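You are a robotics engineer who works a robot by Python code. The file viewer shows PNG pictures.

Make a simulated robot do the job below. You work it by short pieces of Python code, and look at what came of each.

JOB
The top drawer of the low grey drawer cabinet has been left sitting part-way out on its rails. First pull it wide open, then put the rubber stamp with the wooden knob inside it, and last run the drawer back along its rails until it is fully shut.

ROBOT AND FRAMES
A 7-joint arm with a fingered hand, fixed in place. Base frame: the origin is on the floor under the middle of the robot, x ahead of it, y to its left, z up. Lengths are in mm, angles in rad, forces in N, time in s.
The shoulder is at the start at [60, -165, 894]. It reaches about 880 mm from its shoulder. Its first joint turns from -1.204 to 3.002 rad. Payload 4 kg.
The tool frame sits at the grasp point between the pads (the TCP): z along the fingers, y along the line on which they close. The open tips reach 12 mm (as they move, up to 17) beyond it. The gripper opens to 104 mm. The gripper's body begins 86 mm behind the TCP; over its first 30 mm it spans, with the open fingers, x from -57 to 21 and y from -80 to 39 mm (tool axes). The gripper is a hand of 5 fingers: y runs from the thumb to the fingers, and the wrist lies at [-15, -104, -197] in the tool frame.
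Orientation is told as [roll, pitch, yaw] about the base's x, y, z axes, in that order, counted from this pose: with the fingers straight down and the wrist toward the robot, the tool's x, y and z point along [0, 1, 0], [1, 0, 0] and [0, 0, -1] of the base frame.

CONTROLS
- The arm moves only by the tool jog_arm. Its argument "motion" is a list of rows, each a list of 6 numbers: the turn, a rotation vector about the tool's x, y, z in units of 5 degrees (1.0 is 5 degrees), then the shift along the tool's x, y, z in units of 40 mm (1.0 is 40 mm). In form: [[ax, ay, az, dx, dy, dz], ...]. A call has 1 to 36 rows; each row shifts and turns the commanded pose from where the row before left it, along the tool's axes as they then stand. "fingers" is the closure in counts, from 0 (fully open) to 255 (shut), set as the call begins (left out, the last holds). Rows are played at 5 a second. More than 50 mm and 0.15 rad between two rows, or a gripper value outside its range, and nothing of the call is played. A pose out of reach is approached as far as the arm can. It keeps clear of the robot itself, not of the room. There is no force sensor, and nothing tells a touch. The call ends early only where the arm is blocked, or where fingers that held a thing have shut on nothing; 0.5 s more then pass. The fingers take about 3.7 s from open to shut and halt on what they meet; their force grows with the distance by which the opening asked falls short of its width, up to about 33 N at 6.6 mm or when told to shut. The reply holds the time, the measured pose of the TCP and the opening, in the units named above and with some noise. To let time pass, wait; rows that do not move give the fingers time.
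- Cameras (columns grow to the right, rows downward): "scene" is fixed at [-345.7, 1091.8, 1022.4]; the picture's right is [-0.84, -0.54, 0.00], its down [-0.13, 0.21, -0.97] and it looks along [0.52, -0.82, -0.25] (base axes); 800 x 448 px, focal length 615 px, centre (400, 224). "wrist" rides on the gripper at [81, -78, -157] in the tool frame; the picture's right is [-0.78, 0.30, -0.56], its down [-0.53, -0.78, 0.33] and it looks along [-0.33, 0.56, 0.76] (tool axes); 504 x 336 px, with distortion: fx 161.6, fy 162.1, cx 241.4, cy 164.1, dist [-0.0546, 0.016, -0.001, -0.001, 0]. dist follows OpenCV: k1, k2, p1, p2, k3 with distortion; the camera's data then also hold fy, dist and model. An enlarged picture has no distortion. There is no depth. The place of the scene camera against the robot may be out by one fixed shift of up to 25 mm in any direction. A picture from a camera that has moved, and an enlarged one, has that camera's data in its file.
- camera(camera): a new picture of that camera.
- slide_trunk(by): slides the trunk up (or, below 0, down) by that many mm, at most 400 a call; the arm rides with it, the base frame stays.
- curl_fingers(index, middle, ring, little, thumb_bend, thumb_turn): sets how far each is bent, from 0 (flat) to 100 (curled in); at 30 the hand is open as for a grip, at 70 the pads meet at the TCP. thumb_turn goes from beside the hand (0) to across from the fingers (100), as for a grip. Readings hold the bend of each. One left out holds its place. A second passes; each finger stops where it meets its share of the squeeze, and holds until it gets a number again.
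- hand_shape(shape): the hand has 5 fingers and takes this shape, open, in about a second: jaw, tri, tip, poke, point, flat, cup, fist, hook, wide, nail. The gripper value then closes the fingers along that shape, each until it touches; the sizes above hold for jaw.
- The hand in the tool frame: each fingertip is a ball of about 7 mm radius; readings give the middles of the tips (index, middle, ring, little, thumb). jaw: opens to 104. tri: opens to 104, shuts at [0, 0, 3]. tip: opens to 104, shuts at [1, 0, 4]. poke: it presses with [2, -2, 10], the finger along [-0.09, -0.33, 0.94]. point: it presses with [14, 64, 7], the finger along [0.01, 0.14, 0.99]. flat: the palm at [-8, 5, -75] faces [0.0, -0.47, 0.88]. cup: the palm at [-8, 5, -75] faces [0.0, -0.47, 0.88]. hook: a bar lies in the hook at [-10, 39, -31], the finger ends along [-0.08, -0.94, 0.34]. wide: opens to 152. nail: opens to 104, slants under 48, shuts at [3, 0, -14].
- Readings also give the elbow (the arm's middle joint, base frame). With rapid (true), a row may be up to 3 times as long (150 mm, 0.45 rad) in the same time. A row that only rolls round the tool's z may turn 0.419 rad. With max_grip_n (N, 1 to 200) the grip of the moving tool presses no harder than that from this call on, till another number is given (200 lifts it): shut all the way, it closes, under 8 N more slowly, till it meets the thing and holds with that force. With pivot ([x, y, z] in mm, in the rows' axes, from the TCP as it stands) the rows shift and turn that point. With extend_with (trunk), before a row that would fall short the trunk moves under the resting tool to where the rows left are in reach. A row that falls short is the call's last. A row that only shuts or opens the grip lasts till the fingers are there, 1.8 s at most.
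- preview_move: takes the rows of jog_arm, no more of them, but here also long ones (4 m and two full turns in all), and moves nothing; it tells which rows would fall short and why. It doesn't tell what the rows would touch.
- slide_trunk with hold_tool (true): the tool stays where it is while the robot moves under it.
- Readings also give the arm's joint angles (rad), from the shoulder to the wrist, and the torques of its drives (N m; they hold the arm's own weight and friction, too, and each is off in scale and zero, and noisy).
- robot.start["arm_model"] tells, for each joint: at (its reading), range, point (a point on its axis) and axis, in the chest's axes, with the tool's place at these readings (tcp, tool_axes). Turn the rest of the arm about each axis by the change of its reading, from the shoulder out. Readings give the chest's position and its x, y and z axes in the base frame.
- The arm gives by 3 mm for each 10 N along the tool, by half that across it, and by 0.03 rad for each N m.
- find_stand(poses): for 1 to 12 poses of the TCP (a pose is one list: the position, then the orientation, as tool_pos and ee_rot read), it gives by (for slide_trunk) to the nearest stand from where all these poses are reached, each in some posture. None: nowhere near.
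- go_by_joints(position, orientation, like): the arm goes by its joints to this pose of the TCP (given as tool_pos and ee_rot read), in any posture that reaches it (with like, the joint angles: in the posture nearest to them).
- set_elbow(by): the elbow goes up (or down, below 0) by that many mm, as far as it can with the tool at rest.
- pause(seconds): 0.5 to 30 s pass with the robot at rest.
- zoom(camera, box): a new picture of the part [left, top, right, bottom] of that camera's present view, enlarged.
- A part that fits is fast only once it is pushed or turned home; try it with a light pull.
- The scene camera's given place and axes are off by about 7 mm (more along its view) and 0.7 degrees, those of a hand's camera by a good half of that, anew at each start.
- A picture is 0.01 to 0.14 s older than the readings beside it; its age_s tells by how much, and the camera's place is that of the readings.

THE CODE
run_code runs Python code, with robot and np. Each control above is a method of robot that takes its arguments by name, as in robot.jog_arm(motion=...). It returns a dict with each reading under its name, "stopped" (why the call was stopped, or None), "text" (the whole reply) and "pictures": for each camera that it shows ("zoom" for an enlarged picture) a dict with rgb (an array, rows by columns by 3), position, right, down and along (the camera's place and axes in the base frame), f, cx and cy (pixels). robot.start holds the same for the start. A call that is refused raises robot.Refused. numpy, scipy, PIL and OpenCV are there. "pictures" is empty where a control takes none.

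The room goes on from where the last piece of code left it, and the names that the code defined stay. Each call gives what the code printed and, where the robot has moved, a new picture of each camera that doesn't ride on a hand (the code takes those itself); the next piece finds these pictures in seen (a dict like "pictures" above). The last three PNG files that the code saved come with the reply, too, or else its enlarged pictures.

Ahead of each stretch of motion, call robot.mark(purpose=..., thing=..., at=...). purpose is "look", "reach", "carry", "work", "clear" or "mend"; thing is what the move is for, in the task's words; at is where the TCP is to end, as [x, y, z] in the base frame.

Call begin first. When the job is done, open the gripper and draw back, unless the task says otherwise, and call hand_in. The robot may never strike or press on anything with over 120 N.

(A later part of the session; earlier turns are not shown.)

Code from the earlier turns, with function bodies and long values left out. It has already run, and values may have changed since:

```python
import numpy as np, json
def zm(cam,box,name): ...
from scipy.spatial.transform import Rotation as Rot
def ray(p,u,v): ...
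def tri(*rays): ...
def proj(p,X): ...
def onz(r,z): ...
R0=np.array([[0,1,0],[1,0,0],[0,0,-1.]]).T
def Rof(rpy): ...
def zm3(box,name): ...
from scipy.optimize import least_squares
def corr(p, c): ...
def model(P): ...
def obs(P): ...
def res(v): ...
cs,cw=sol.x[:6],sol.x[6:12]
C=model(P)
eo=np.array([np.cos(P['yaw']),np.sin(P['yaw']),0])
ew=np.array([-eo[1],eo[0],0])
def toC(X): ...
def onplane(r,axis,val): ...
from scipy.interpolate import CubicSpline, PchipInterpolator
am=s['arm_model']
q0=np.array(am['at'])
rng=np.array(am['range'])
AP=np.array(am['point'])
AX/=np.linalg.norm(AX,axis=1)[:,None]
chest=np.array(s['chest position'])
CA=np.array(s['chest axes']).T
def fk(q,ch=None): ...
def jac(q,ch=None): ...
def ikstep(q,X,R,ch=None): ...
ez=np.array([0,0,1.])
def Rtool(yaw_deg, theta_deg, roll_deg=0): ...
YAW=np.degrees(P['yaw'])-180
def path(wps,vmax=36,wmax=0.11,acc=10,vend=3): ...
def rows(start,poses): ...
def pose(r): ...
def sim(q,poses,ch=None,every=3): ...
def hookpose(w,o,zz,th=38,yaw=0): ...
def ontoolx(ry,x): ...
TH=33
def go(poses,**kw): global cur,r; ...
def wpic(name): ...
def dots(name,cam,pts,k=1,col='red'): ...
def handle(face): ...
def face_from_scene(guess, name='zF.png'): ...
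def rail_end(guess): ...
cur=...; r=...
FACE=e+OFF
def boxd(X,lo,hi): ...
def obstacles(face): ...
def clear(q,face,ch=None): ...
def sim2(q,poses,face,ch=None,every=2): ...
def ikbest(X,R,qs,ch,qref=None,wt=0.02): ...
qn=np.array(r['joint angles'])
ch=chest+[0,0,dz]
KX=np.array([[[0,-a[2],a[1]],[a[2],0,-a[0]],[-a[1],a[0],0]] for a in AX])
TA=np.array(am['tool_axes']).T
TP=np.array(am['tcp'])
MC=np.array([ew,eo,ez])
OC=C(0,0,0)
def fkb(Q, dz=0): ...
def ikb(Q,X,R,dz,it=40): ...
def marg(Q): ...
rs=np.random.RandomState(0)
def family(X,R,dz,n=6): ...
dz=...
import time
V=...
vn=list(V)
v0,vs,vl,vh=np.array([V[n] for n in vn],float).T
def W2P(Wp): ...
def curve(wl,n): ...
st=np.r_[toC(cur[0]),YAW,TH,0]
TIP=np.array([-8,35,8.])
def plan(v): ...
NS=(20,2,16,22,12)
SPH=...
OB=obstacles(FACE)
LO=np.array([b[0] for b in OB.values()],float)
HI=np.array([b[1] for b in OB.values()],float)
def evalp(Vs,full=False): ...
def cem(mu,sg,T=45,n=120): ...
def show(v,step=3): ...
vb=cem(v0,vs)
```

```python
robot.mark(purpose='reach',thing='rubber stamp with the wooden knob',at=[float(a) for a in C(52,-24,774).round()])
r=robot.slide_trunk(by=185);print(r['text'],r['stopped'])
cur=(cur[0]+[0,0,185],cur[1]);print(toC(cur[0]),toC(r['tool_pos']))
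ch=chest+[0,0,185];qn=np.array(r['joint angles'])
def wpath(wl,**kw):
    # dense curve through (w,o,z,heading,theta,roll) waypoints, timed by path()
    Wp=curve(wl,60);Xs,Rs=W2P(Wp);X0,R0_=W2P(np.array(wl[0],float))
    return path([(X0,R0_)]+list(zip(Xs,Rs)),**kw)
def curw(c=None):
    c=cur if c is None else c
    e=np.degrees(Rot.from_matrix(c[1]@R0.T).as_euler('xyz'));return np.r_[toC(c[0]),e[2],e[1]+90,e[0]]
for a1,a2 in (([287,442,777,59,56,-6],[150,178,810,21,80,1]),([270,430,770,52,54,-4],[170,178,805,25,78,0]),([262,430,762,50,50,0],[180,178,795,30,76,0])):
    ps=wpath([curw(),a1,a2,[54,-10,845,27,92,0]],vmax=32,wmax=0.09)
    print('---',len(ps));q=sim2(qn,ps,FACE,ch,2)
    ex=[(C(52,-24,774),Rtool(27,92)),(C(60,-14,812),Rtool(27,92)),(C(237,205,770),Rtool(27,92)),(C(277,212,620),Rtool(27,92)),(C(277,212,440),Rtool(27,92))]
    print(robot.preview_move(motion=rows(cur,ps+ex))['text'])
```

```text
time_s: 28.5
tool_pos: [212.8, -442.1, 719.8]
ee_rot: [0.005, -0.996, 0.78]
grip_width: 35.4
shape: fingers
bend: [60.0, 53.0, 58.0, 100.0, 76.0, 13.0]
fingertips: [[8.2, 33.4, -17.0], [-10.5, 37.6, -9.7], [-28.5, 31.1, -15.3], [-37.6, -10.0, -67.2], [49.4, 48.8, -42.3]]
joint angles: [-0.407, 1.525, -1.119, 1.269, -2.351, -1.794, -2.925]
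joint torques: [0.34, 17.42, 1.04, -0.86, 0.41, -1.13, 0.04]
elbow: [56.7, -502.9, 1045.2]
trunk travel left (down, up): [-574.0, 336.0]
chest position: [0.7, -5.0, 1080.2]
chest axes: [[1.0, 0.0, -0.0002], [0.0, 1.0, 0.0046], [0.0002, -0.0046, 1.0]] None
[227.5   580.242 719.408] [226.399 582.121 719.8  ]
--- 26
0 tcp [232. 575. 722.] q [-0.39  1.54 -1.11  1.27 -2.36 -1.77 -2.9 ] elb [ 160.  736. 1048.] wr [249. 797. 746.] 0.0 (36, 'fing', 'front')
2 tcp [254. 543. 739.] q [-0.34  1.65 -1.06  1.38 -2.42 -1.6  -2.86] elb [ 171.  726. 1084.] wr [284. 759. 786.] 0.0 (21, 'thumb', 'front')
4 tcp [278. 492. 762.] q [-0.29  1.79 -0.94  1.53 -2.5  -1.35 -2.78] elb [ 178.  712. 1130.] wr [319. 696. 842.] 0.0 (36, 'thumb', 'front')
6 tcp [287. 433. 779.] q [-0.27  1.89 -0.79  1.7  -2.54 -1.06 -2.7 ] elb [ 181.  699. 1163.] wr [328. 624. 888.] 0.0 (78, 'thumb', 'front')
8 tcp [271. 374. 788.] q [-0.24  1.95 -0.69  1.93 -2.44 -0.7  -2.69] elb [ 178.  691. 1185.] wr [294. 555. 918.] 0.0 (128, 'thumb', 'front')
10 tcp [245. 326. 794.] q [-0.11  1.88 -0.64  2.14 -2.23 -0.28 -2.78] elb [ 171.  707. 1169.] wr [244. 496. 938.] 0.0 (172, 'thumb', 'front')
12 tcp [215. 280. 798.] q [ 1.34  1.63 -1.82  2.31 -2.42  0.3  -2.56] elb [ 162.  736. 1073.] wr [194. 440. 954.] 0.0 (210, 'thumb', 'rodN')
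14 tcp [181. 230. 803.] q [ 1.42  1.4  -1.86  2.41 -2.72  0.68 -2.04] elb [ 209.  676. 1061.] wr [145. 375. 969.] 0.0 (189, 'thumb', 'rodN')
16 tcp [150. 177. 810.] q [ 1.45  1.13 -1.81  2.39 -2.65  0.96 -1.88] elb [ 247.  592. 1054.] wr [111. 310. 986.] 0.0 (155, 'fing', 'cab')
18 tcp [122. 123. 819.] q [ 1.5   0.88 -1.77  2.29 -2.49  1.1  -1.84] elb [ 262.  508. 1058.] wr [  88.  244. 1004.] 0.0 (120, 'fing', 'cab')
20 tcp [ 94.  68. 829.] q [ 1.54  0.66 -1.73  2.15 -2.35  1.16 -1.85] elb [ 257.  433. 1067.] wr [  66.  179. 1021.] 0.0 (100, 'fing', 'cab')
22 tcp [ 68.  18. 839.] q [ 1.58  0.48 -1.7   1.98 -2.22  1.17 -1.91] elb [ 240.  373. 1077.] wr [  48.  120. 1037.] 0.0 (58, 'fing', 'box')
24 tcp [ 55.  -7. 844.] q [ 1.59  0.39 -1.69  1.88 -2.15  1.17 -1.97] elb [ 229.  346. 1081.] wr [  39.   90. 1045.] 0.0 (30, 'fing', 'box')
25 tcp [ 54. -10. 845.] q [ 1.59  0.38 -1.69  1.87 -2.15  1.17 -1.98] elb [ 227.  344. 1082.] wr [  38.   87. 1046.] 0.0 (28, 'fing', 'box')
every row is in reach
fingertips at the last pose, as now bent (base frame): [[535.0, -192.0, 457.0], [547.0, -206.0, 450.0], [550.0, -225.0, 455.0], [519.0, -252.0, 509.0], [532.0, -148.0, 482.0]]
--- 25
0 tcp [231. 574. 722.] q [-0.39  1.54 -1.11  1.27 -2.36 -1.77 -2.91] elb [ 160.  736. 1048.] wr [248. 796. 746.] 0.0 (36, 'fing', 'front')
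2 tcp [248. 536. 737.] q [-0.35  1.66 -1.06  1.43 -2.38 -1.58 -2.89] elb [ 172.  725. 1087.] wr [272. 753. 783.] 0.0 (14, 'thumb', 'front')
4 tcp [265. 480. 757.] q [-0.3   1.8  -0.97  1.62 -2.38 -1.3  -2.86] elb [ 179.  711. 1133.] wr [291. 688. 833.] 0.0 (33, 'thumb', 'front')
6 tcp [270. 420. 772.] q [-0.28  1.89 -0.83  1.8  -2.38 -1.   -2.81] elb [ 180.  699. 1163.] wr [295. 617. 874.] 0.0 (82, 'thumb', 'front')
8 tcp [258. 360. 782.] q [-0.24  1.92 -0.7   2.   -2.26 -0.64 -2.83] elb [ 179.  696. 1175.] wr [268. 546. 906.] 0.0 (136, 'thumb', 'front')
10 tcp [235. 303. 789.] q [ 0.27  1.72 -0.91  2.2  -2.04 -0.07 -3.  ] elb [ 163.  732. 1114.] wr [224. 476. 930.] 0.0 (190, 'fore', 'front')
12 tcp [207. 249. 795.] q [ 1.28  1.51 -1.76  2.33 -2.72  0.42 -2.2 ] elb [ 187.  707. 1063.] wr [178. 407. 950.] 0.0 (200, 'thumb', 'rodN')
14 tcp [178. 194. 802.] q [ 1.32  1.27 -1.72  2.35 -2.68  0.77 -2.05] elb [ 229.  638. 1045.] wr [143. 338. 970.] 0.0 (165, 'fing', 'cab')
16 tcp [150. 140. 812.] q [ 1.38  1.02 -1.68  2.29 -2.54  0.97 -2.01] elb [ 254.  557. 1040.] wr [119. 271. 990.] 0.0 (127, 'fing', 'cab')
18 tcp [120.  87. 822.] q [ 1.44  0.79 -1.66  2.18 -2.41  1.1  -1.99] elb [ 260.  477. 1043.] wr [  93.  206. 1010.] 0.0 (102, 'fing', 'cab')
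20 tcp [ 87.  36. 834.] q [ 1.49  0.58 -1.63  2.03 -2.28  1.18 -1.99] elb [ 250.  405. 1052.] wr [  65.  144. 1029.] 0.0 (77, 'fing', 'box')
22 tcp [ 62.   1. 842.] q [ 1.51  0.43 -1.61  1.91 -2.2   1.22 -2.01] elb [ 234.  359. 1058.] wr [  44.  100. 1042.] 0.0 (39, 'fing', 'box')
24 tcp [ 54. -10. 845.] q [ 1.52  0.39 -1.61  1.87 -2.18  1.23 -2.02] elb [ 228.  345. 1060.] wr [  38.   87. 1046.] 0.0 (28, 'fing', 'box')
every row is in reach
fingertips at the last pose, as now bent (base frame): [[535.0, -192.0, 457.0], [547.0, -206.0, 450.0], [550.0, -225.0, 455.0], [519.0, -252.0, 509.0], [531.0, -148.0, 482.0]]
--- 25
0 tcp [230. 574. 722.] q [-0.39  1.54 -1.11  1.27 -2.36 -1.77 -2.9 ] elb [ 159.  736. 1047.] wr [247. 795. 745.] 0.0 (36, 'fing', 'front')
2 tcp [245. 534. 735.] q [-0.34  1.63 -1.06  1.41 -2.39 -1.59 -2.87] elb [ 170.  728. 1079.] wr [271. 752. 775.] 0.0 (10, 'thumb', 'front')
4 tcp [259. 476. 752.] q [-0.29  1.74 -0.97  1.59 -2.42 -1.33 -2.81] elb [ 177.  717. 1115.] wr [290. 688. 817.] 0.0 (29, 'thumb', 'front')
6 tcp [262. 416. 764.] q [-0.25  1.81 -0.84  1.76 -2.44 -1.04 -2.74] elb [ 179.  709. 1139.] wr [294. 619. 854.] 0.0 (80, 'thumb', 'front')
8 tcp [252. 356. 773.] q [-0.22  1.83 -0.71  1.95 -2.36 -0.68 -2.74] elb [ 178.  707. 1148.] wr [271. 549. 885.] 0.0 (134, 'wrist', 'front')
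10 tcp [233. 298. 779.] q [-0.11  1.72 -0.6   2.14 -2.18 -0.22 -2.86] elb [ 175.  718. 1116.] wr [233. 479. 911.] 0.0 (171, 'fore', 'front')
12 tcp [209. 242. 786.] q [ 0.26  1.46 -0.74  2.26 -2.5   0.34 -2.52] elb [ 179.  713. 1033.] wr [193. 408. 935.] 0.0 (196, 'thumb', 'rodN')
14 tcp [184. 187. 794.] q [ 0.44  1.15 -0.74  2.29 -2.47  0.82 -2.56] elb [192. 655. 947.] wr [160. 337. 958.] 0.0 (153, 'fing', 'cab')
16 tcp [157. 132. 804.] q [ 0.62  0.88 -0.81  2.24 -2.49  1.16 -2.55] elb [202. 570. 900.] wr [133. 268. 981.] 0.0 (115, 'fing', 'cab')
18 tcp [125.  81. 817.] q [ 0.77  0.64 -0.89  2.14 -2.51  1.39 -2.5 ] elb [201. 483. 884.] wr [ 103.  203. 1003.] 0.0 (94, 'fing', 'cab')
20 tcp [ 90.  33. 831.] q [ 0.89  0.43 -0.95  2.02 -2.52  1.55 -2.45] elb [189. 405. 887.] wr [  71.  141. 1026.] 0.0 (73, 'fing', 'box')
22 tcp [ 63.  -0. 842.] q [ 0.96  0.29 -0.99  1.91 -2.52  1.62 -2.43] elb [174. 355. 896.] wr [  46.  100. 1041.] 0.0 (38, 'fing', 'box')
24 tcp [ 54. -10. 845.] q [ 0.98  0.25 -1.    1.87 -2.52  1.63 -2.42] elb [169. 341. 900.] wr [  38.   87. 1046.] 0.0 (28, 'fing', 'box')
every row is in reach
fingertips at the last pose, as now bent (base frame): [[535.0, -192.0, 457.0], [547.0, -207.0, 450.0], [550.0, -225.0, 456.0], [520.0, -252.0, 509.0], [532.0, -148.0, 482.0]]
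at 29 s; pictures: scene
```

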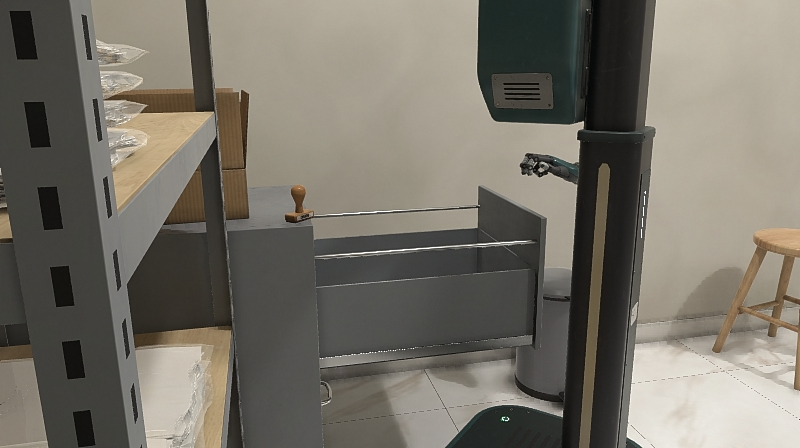

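```python
def simq(q,start,poses,dz=185,sub=3):
    Q=[np.array(q)];X0,Ra=start
    for x,rr in poses:
        q=Q[-1][None];rv=Rot.from_matrix(Ra.T@rr).as_rotvec()
        for t in np.arange(1,sub+1)/sub:q,e=ikb(q,X0+(x-X0)*t,Ra@Rot.from_rotvec(rv*t).as_matrix(),dz,4)
        Q.append(q[0]);X0,Ra=x,rr
    return np.array(Q)
A_=np.array([[270,430,770,52,54,-4],[170,178,805,25,78,0]],float);B_=np.array([[262,430,762,50,50,0],[180,178,795,30,76,0]],float)
for t in (0.2,0.4,0.6,0.8,1,1.3):
    a1,a2=A_*(1-t)+B_*t
    ps=wpath([curw(),a1,a2,[54,-10,845,27,92,0]],vmax=32,wmax=0.09)
    Q=simq(qn,cur,ps)
    p2=path([ps[-1],(C(52,-24,774),Rtool(27,92))])+wpath([[52,-24,774,27,92,0],[60,-14,812,27,92,0],[237,185,770,27,92,0],[277,192,620,27,92,0],[277,192,440,27,92,0]])
    Q2=simq(Q[-1],ps[-1],p2)
    print(t,np.abs(np.diff(Q,axis=0)).max(0).round(2),marg(Q[2:]).min().round(2),Q[-1].round(2),Q2[-1].round(2),clear(Q2[-1],FACE,ch))
```

```text
0.2 [0.48 0.2  0.49 0.1  1.21 0.29 1.08] -1.2 [-0.71  3.41  0.44  1.87  0.8  -0.13 -3.97] [-2.15  2.53  1.01  1.06 -0.4  -0.1  -4.25] (86, 'fing', 'sideF')
0.4 [0.43 0.19 0.47 0.1  1.34 0.28 1.24] -1.3 [-0.72  3.39  0.45  1.87  0.88 -0.15 -4.07] [-2.16  2.53  1.03  1.06 -0.34 -0.1  -4.32] (86, 'fing', 'sideF')
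0.6 [1.17 0.14 1.02 0.1  0.56 0.32 0.56] 0.02 [ 1.45  0.39 -1.54  1.87 -2.21  1.28 -2.06] [ 0.82  0.67 -1.76  1.06 -2.4   0.14 -2.52] (86, 'fing', 'sideF')
0.8 [1.26 0.14 1.11 0.1  0.45 0.31 0.45] 0.08 [ 1.5   0.39 -1.59  1.87 -2.19  1.24 -2.03] [ 0.83  0.66 -1.79  1.06 -2.44  0.13 -2.46] (86, 'fing', 'sideF')
1 [1.32 0.14 1.17 0.1  0.34 0.31 0.33] 0.11 [ 1.53  0.39 -1.62  1.87 -2.17  1.22 -2.01] [ 0.84  0.66 -1.81  1.06 -2.47  0.13 -2.41] (86, 'fing', 'sideF')
1.3 [0.28 0.16 0.14 0.1  0.2  0.29 0.2 ] 0.12 [ 0.95  0.23 -0.97  1.87 -2.54  1.65 -2.44] [ 0.42  0.59 -0.93  1.06 -2.17  0.43 -3.36] (45, 'fore', 'front')
at 29 s; pictures: none, as the robot has not moved
```

```python
a1,a2=A_*(-0.1)+B_*1.1
ps=wpath([curw(),a1,a2,[54,-8,845,27,92,0]],vmax=32,wmax=0.09)
pv=robot.preview_move(motion=rows(cur,ps+ex))['text'];print(pv)
assert pv.startswith('every row')
go(ps)
if not r['stopped'] and np.linalg.norm(np.array(r['tool_pos'])-cur[0])<6:
    r=robot.hand_shape(shape='tri');print(r['text'])
w4=wpic('w4.png')
w4z=zm3([160,130,328,242],'w4z.png');dots('w4z.png',corr(w4z,cw),[C(52.2,-24.4,770.3),C(52.2,-24.4,786.5),C(0,0,707)],3)
zS=zm('scene',[210,125,390,226],'zS.png')
X,R=pose(r);dots('zS.png',corr(zS,cs),[X+R@t for t in r['fingertips']])
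```

```text
every row is in reach
fingertips at the last pose, as now bent (base frame): [[535.0, -192.0, 457.0], [547.0, -206.0, 450.0], [550.0, -225.0, 455.0], [520.0, -252.0, 509.0], [532.0, -148.0, 482.0]]
time_s: 35.0
tool_pos: [507.8, 98.7, 846.5]
ee_rot: [0.002, 0.033, 0.475]
grip_width: 35.4
shape: fingers
bend: [60.0, 53.0, 58.0, 100.0, 76.0, 13.0]
fingertips: [[8.2, 33.4, -17.0], [-10.5, 37.6, -9.7], [-28.5, 31.1, -15.3], [-37.6, -10.0, -67.2], [48.8, 47.5, -42.5]]
joint angles: [1.412, 0.387, -1.491, 1.89, -2.236, 1.319, -2.073]
joint torques: [16.37, 0.54, 7.8, 0.9, -0.67, -0.32, 0.07]
elbow: [378.3, -274.2, 1028.2]
joints allow a turn about the tool's z of: [5.76, -0.698]
trunk travel left (down, up): [-574.0, 336.0]
chest position: [3.7, -1.6, 1079.6]
chest axes: [[1.0, 0.0, -0.0028], [0.0, 1.0, 0.0014], [0.0028, -0.0014, 1.0]]
stopped None | cmd [ 54.  -8. 845.] meas [ 53.4  -9.1 846.5] rot err [-0.002  0.002 -0.004]
time_s: 35.9
tool_pos: [507.6, 98.7, 846.1]
ee_rot: [0.0, 0.033, 0.475]
grip_width: 98.4
shape: tri
bend: [32.0, 31.0, 92.0, 96.0, 32.0, 91.0]
fingertips: [[8.9, 54.5, 3.3], [-8.8, 57.7, 4.3], [-25.2, -6.5, -50.7], [-37.2, -8.8, -62.4], [7.0, -54.5, 3.9]]
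joint angles: [1.412, 0.387, -1.491, 1.89, -2.236, 1.319, -2.073]
joint torques: [17.17, 1.05, 7.88, 0.98, -0.49, -0.25, -0.01]
elbow: [377.5, -276.7, 1027.7]
trunk travel left (down, up): [-574.0, 336.0]
chest position: [3.7, -1.5, 1079.6]
chest axes: [[1.0, 0.0, -0.0028], [0.0, 1.0, 0.0014], [0.0028, -0.0014, 1.0]]
w4z.png 468.5 243.4 99.9 (332, 504, 3)
zS.png {'position': array([-345.7, 1091.8, 1022.4]), 'right': array([-0.843, -0.537,  0.   ]), 'down': array([-0.132,  0.208, -0.969]), 'along': array([ 0.521, -0.817, -0.246]), 'f': 2729.9, 'cx': 843.6, 'cy': 439.1, 'age_s': 0.107} (448, 800, 3)
at 36 s; pictures: scene, w4.png, w4z.png, zS.png
```

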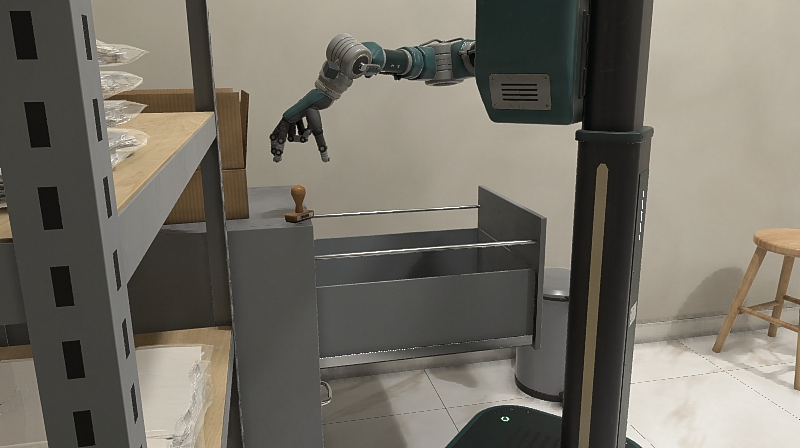

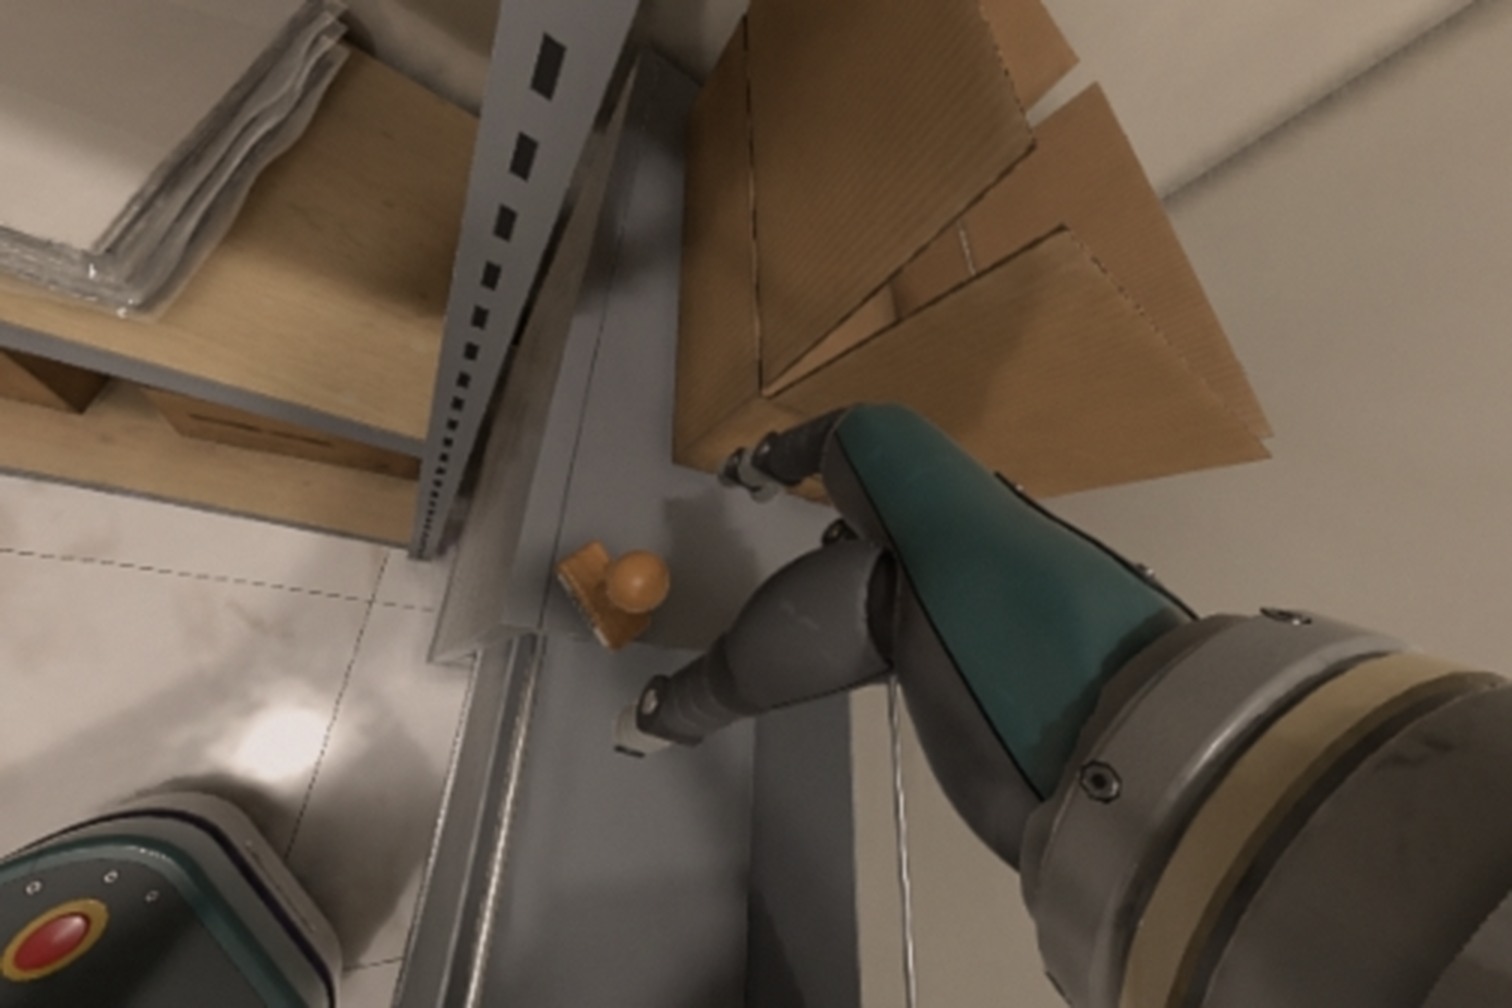

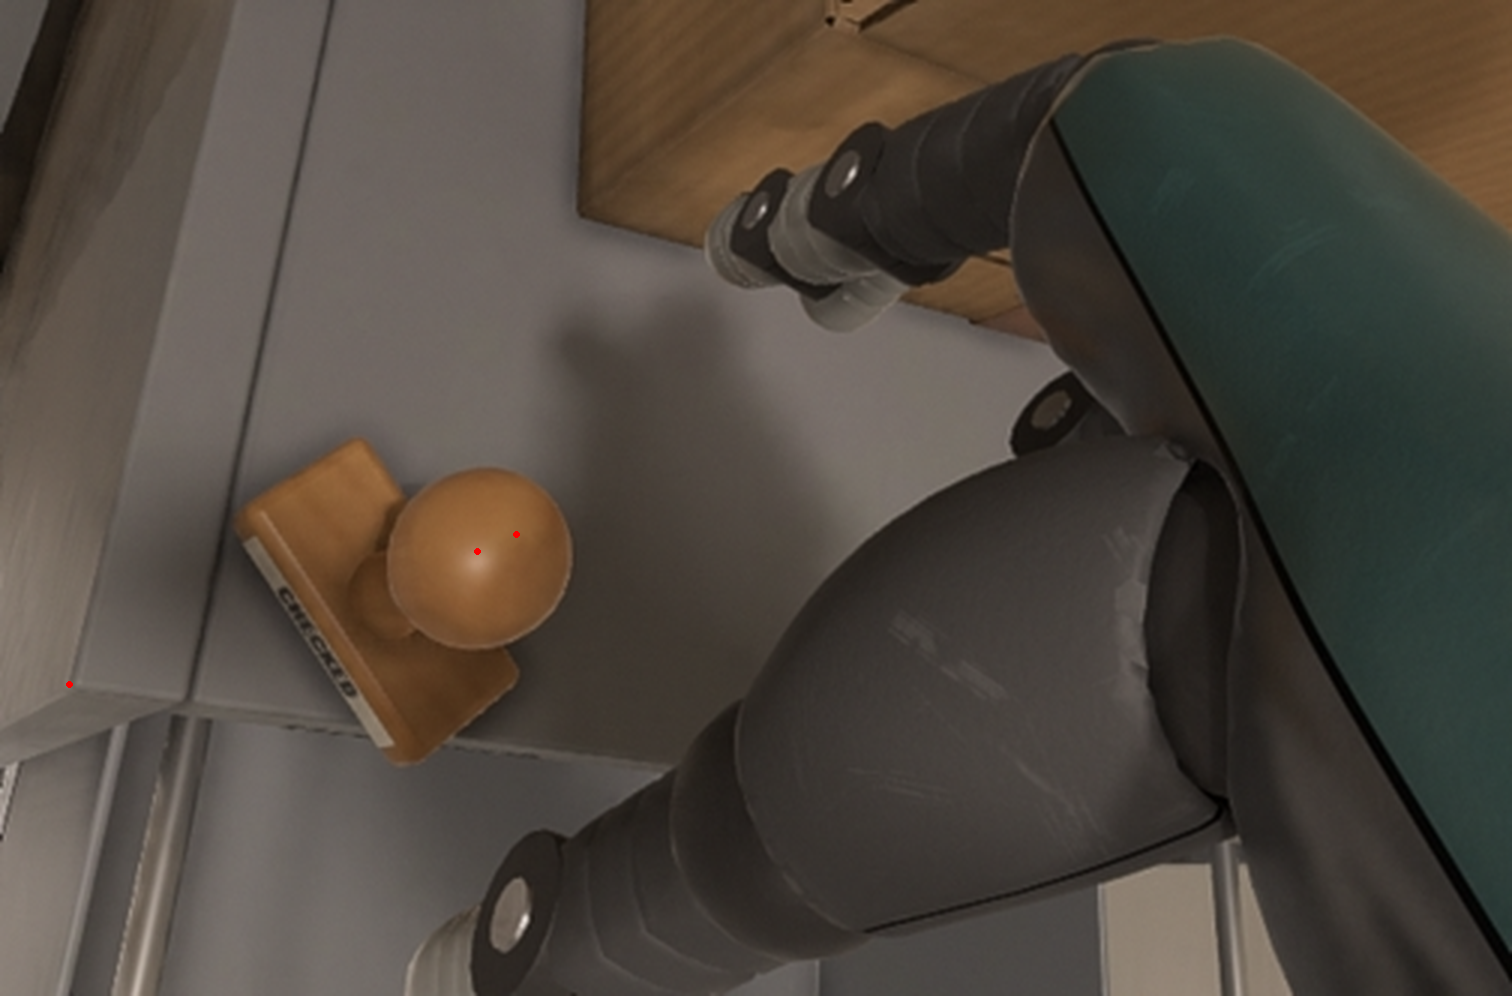

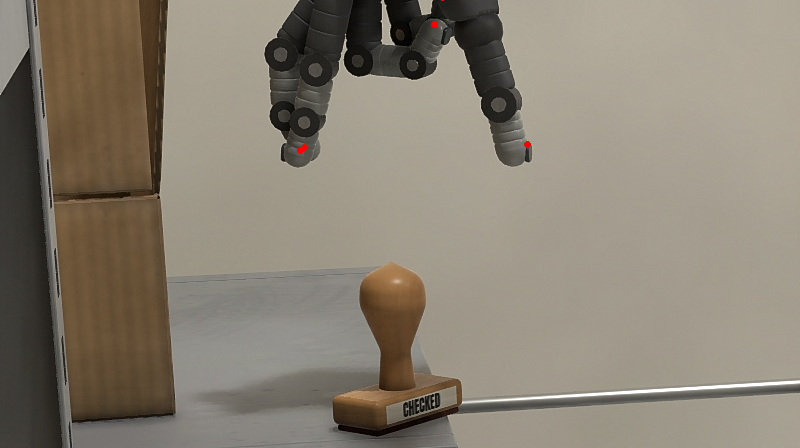

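```python
w4y=zm3([200,236,350,336],'w4y.png');c4=corr(w4,cw)
top=[onplane(ray(c4,u/3,v/3),2,556.3) for u,v in ((850,720),(860,990))];print('far wall top',top)
for u,v in ((752,750),(748,990)):print('floor edge',onplane(ray(c4,u/3,v/3),0,np.mean([t[0] for t in top])-5))
ps=path([cur,(C(52.8,-21,808),Rtool(27,92)),(C(52.8,-22.8,775),Rtool(27,92))],vmax=16,acc=7,vend=3)
go(ps,fingers=90)
w5z=zm3([180,140,306,224],'w5z.png')
zS=zm('scene',[240,155,373,230],'zS.png')
X,R=pose(r);dots('zS.png',corr(zS,cs),[X+R@t for t in r['fingertips']]);dots('w5z.png',corr(w5z,cw),[X+R@t for t in r['fingertips']]+[X+R@[0,0,4]],3)
```

```text
w4y.png 496.6 142.1 -223.7 (332, 504, 3)
far wall top [array([437.01 ,  41.692, 556.3  ]), array([440.431, 298.744, 556.3  ])]
floor edge [433.721  92.125 364.635]
floor edge [433.721 366.856 375.207]
time_s: 37.6
tool_pos: [516.3, 110.5, 777.2]
ee_rot: [0.002, 0.034, 0.477]
grip_width: 69.4
shape: tri
bend: [43.0, 44.0, 95.0, 96.0, 44.0, 99.0]
fingertips: [[9.8, 40.3, 4.0], [-8.9, 41.2, 4.6], [-25.3, -6.3, -55.3], [-36.4, -8.3, -61.5], [0.0, -41.6, 3.2]]
joint angles: [1.309, 0.346, -1.573, 1.791, -2.365, 1.213, -2.058]
joint torques: [17.1, 0.19, 7.72, 1.83, -0.61, -0.34, 0.15]
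elbow: [375.4, -261.7, 994.4]
joints allow a turn about the tool's z of: [5.585, -0.698]
trunk travel left (down, up): [-574.0, 336.0]
chest position: [3.7, -1.4, 1079.6]
chest axes: [[1.0, 0.0, -0.0029], [0.0, 1.0, 0.0013], [0.0029, -0.0013, 1.0]]
stopped None | cmd [ 52.8 -22.8 775. ] meas [ 51.1 -23.5 777.2] rot err [-0.001  0.002 -0.006]
w5z.png 630.2 245.1 94.6 (332, 504, 3)
zS.png {'position': array([-345.7, 1091.8, 1022.4]), 'right': array([-0.843, -0.537,  0.   ]), 'down': array([-0.132,  0.208, -0.969]), 'along': array([ 0.521, -0.817, -0.246]), 'f': 3676.2, 'cx': 958.5, 'cy': 412.2, 'age_s': 0.063} (448, 800, 3)
at 38 s; pictures: scene, w4y.png, zS.png, w5z.png
```

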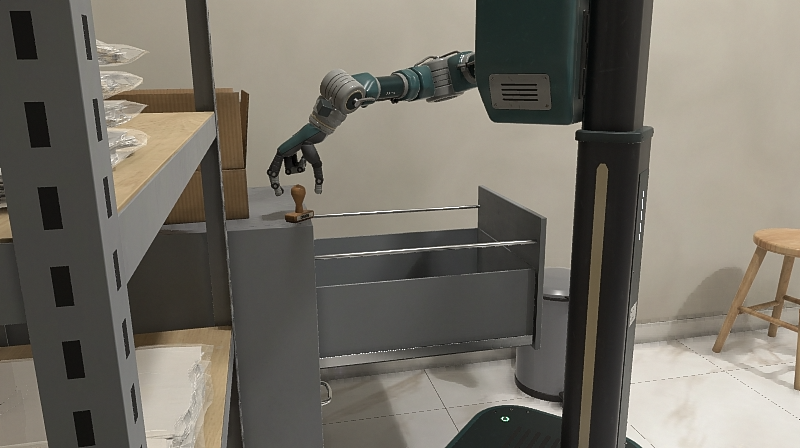

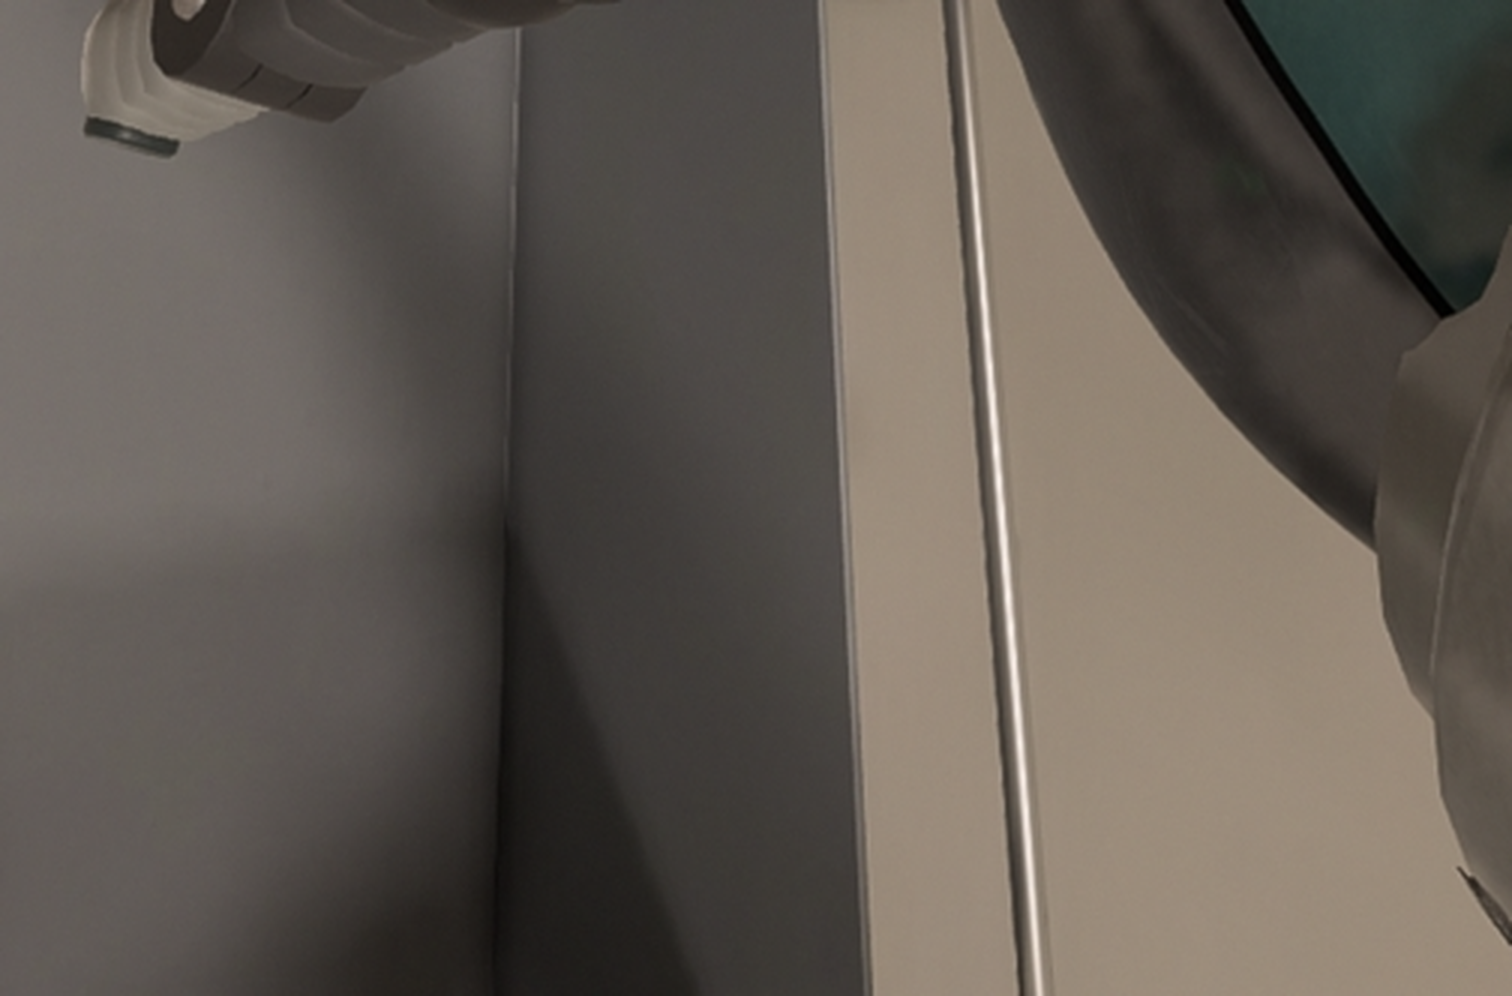

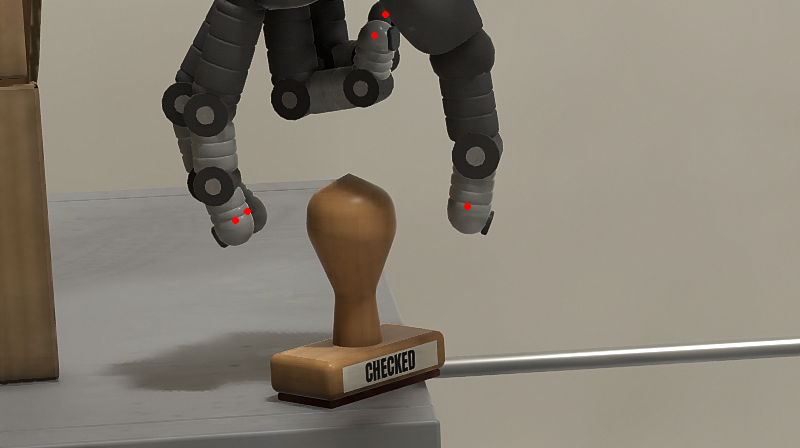

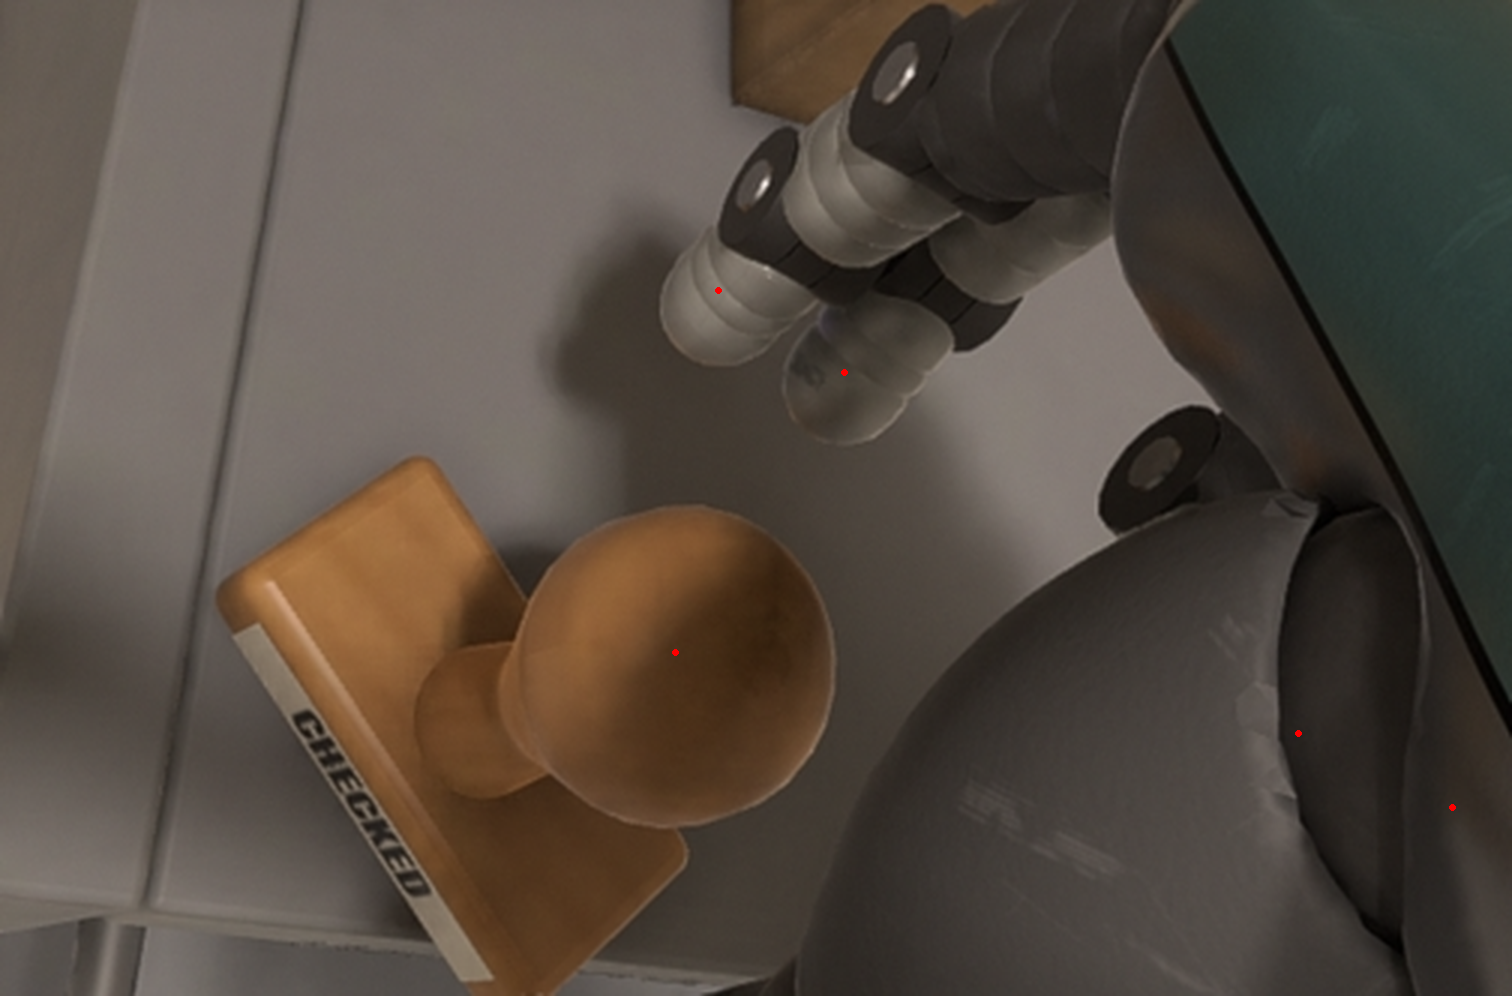

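```python
G=(C(52.8,-22.8,772.5),Rtool(27,92))
go([G]*5,fingers=255,max_grip_n=12)
w6z=zm3([180,150,306,234],'w6z.png')
zG=zm('scene',[240,155,373,230],'zG.png')
Xg,Rg=pose(r)
wl=[curw(),[54,-20,800,27,92,0],[100,40,812,27,92,0],[237,185,765,27,92,0],[272,200,620,27,92,0],[272,200,470,27,92,0]]
ps=wpath(wl,vmax=32,acc=7)
print(len(ps));q=sim2(np.array(r['joint angles']),ps+[(C(272,200,435),Rtool(27,92))],FACE,ch,2)
print(robot.preview_move(motion=rows(cur,ps+[(C(272,200,430),Rtool(27,92))]))['text'])
```

```text
time_s: 39.1
tool_pos: [516.0, 110.4, 773.6]
ee_rot: [-0.001, 0.032, 0.474]
grip_width: 33.7
shape: tri
bend: [56.0, 59.0, 95.0, 96.0, 55.0, 100.0]
fingertips: [[9.5, 24.2, 3.8], [-8.6, 20.6, 3.9], [-25.3, -6.3, -55.3], [-36.4, -8.3, -61.5], [0.6, -27.3, 3.4]]
joint angles: [1.306, 0.347, -1.576, 1.792, -2.372, 1.211, -2.056]
joint torques: [17.39, 0.7, 7.99, 2.31, -0.54, -0.24, 0.05]
elbow: [373.3, -260.3, 994.5]
joints allow a turn about the tool's z of: [5.411, -0.698]
trunk travel left (down, up): [-574.0, 336.0]
chest position: [3.7, -1.4, 1079.6]
chest axes: [[1.0, 0.0, -0.0029], [0.0, 1.0, 0.0013], [0.0029, -0.0013, 1.0]]
stopped None | cmd [ 52.8 -22.8 772.5] meas [ 50.9 -23.2 773.6] rot err [-0.003 -0.001 -0.003]
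w6z.png 628.9 245.0 54.9 (332, 504, 3)
zG.png {'position': array([-345.7, 1091.8, 1022.4]), 'right': array([-0.843, -0.537,  0.   ]), 'down': array([-0.132,  0.208, -0.969]), 'along': array([ 0.521, -0.817, -0.246]), 'f': 3676.2, 'cx': 958.5, 'cy': 412.2, 'age_s': 0.058} (448, 800, 3)
25
0 tcp [ 53. -23. 778.] q [ 1.31  0.35 -1.57  1.78 -2.35  1.21 -2.07] elb [215. 341. 995.] wr [ 37.  75. 979.] 0.0 (15, 'fing', 'box')
2 tcp [ 58. -14. 804.] q [ 1.35  0.38 -1.54  1.83 -2.3   1.24 -2.08] elb [ 222.  348. 1009.] wr [  42.   83. 1005.] 0.0 (23, 'fing', 'box')
4 tcp [ 91.  30. 812.] q [ 1.36  0.55 -1.53  1.95 -2.27  1.22 -2.12] elb [ 243.  400. 1016.] wr [  75.  127. 1012.] 0.0 (67, 'fing', 'box')
6 tcp [131.  76. 809.] q [ 1.35  0.73 -1.53  2.04 -2.25  1.16 -2.2 ] elb [ 256.  461. 1021.] wr [ 115.  173. 1010.] 0.0 (81, 'fing', 'cab')
8 tcp [170. 121. 800.] q [ 1.33  0.91 -1.54  2.08 -2.22  1.06 -2.31] elb [ 257.  521. 1025.] wr [ 154.  219. 1001.] 0.0 (99, 'fing', 'cab')
10 tcp [211. 164. 784.] q [ 1.3   1.07 -1.55  2.07 -2.17  0.94 -2.44] elb [ 249.  574. 1030.] wr [195. 261. 985.] 0.0 (122, 'fing', 'cab')
12 tcp [247. 190. 746.] q [ 1.24  1.13 -1.59  1.99 -2.16  0.8  -2.57] elb [ 242.  598. 1025.] wr [232. 287. 947.] 0.0 (132, 'fing', 'cab')
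14 tcp [264. 197. 688.] q [ 1.15  1.1  -1.63  1.86 -2.22  0.66 -2.59] elb [ 240.  593. 1007.] wr [248. 294. 889.] 0.0 (113, 'fing', 'rodF')
16 tcp [272. 200. 628.] q [ 1.05  1.04 -1.66  1.72 -2.3   0.54 -2.57] elb [238. 578. 982.] wr [256. 297. 829.] 0.0 (92, 'fing', 'rodF')
18 tcp [272. 200. 567.] q [ 0.94  0.95 -1.66  1.57 -2.39  0.43 -2.53] elb [231. 559. 951.] wr [256. 297. 768.] 0.0 (88, 'fing', 'rodF')
20 tcp [272. 200. 513.] q [ 0.86  0.85 -1.66  1.4  -2.45  0.33 -2.51] elb [221. 540. 921.] wr [256. 297. 714.] 0.0 (91, 'fing', 'sideF')
22 tcp [272. 200. 481.] q [ 0.82  0.79 -1.67  1.28 -2.46  0.26 -2.52] elb [212. 526. 903.] wr [256. 297. 682.] 0.0 (91, 'fing', 'sideF')
24 tcp [272. 200. 470.] q [ 0.8   0.77 -1.67  1.23 -2.46  0.24 -2.52] elb [209. 520. 896.] wr [256. 297. 671.] 0.0 (91, 'fing', 'sideF')
25 tcp [272. 200. 435.] q [ 0.77  0.68 -1.71  1.07 -2.43  0.14 -2.53] elb [198. 499. 878.] wr [256. 297. 636.] 0.0 (84, 'fore', 'front')
every row is in reach
fingertips at the last pose, as now bent (base frame): [[529.0, -185.0, 426.0], [535.0, -202.0, 426.0], [521.0, -227.0, 486.0], [526.0, -238.0, 493.0], [493.0, -213.0, 429.0]]
at 39 s; pictures: scene, w6z.png, zG.png
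```

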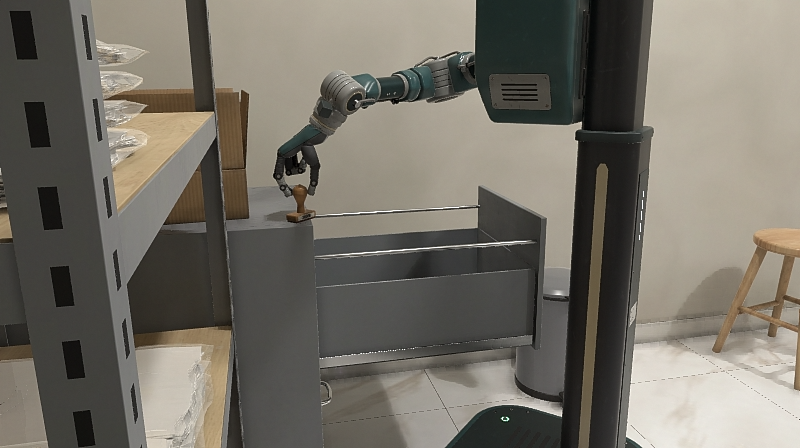

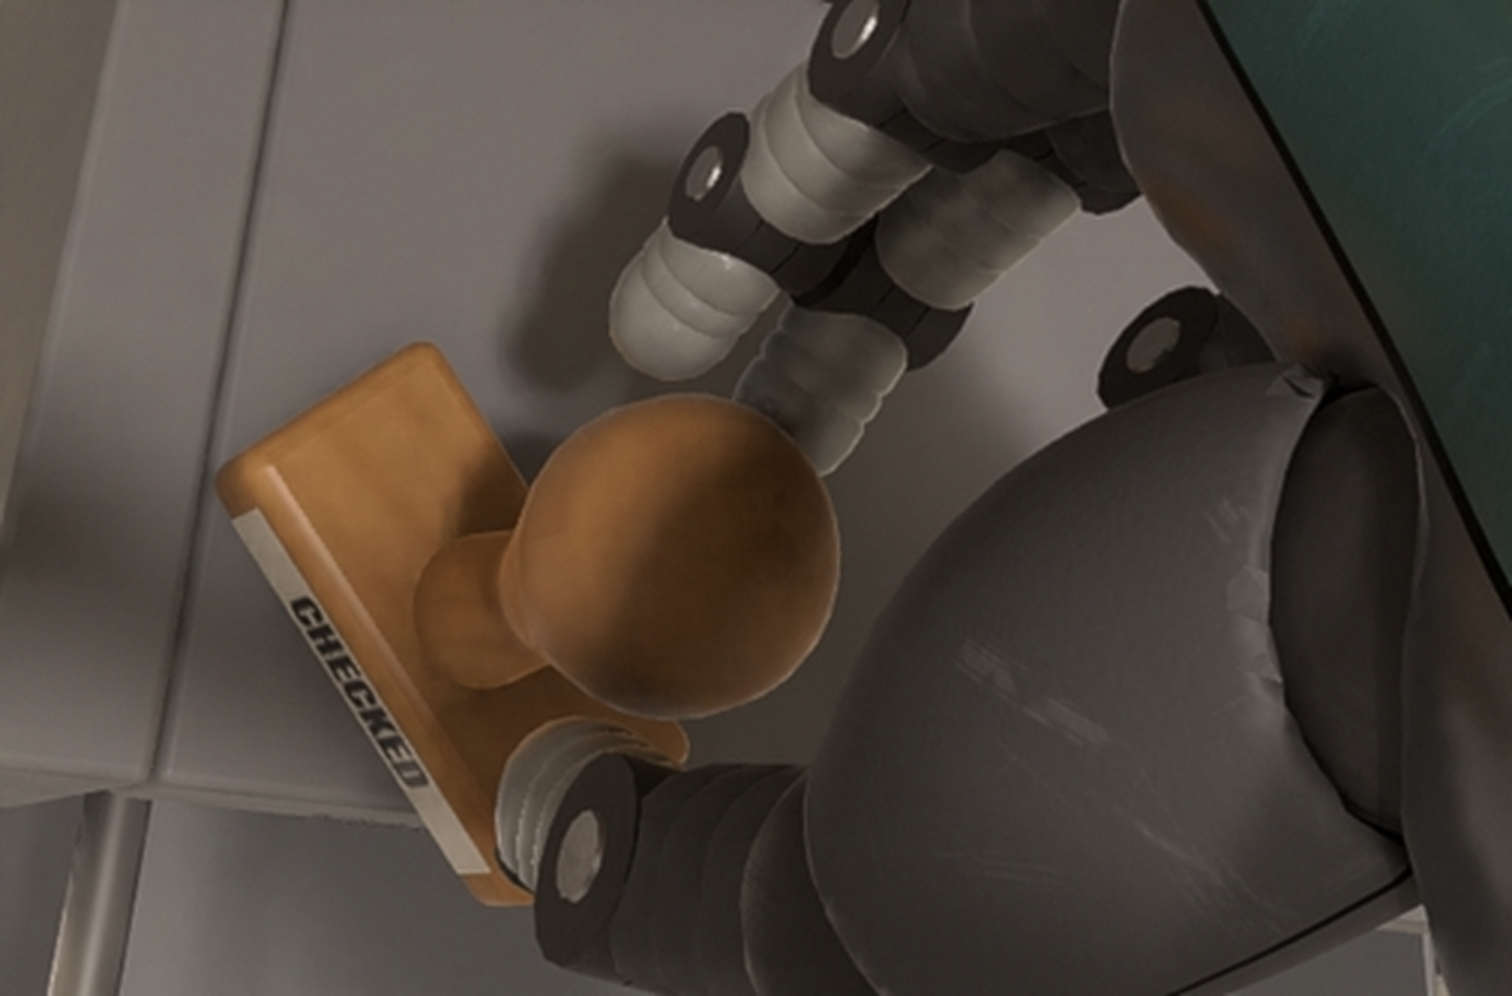

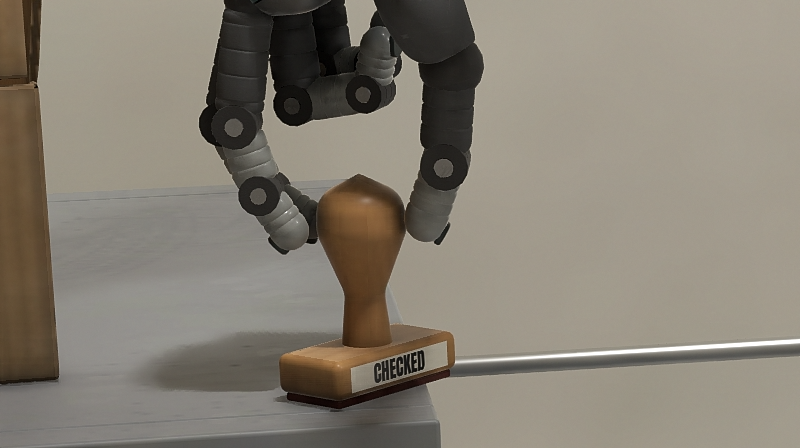

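```python
w6z=zm3([180,150,306,234],'w6z.png')
zG=zm('scene',[240,155,373,230],'zG.png')
rr_=robot.camera(camera='wrist');print({k:v for k,v in rr_.items() if k!='pictures'})
```

```text
w6z.png 628.9 245.0 54.9 (332, 504, 3)
zG.png {'position': array([-345.7, 1091.8, 1022.4]), 'right': array([-0.843, -0.537,  0.   ]), 'down': array([-0.132,  0.208, -0.969]), 'along': array([ 0.521, -0.817, -0.246]), 'f': 3676.2, 'cx': 958.5, 'cy': 412.2, 'age_s': 0.058} (448, 800, 3)
{'stopped': None, 'text': 'taken', 'taken': ''}
at 39 s; pictures: w6z.png, zG.png
```

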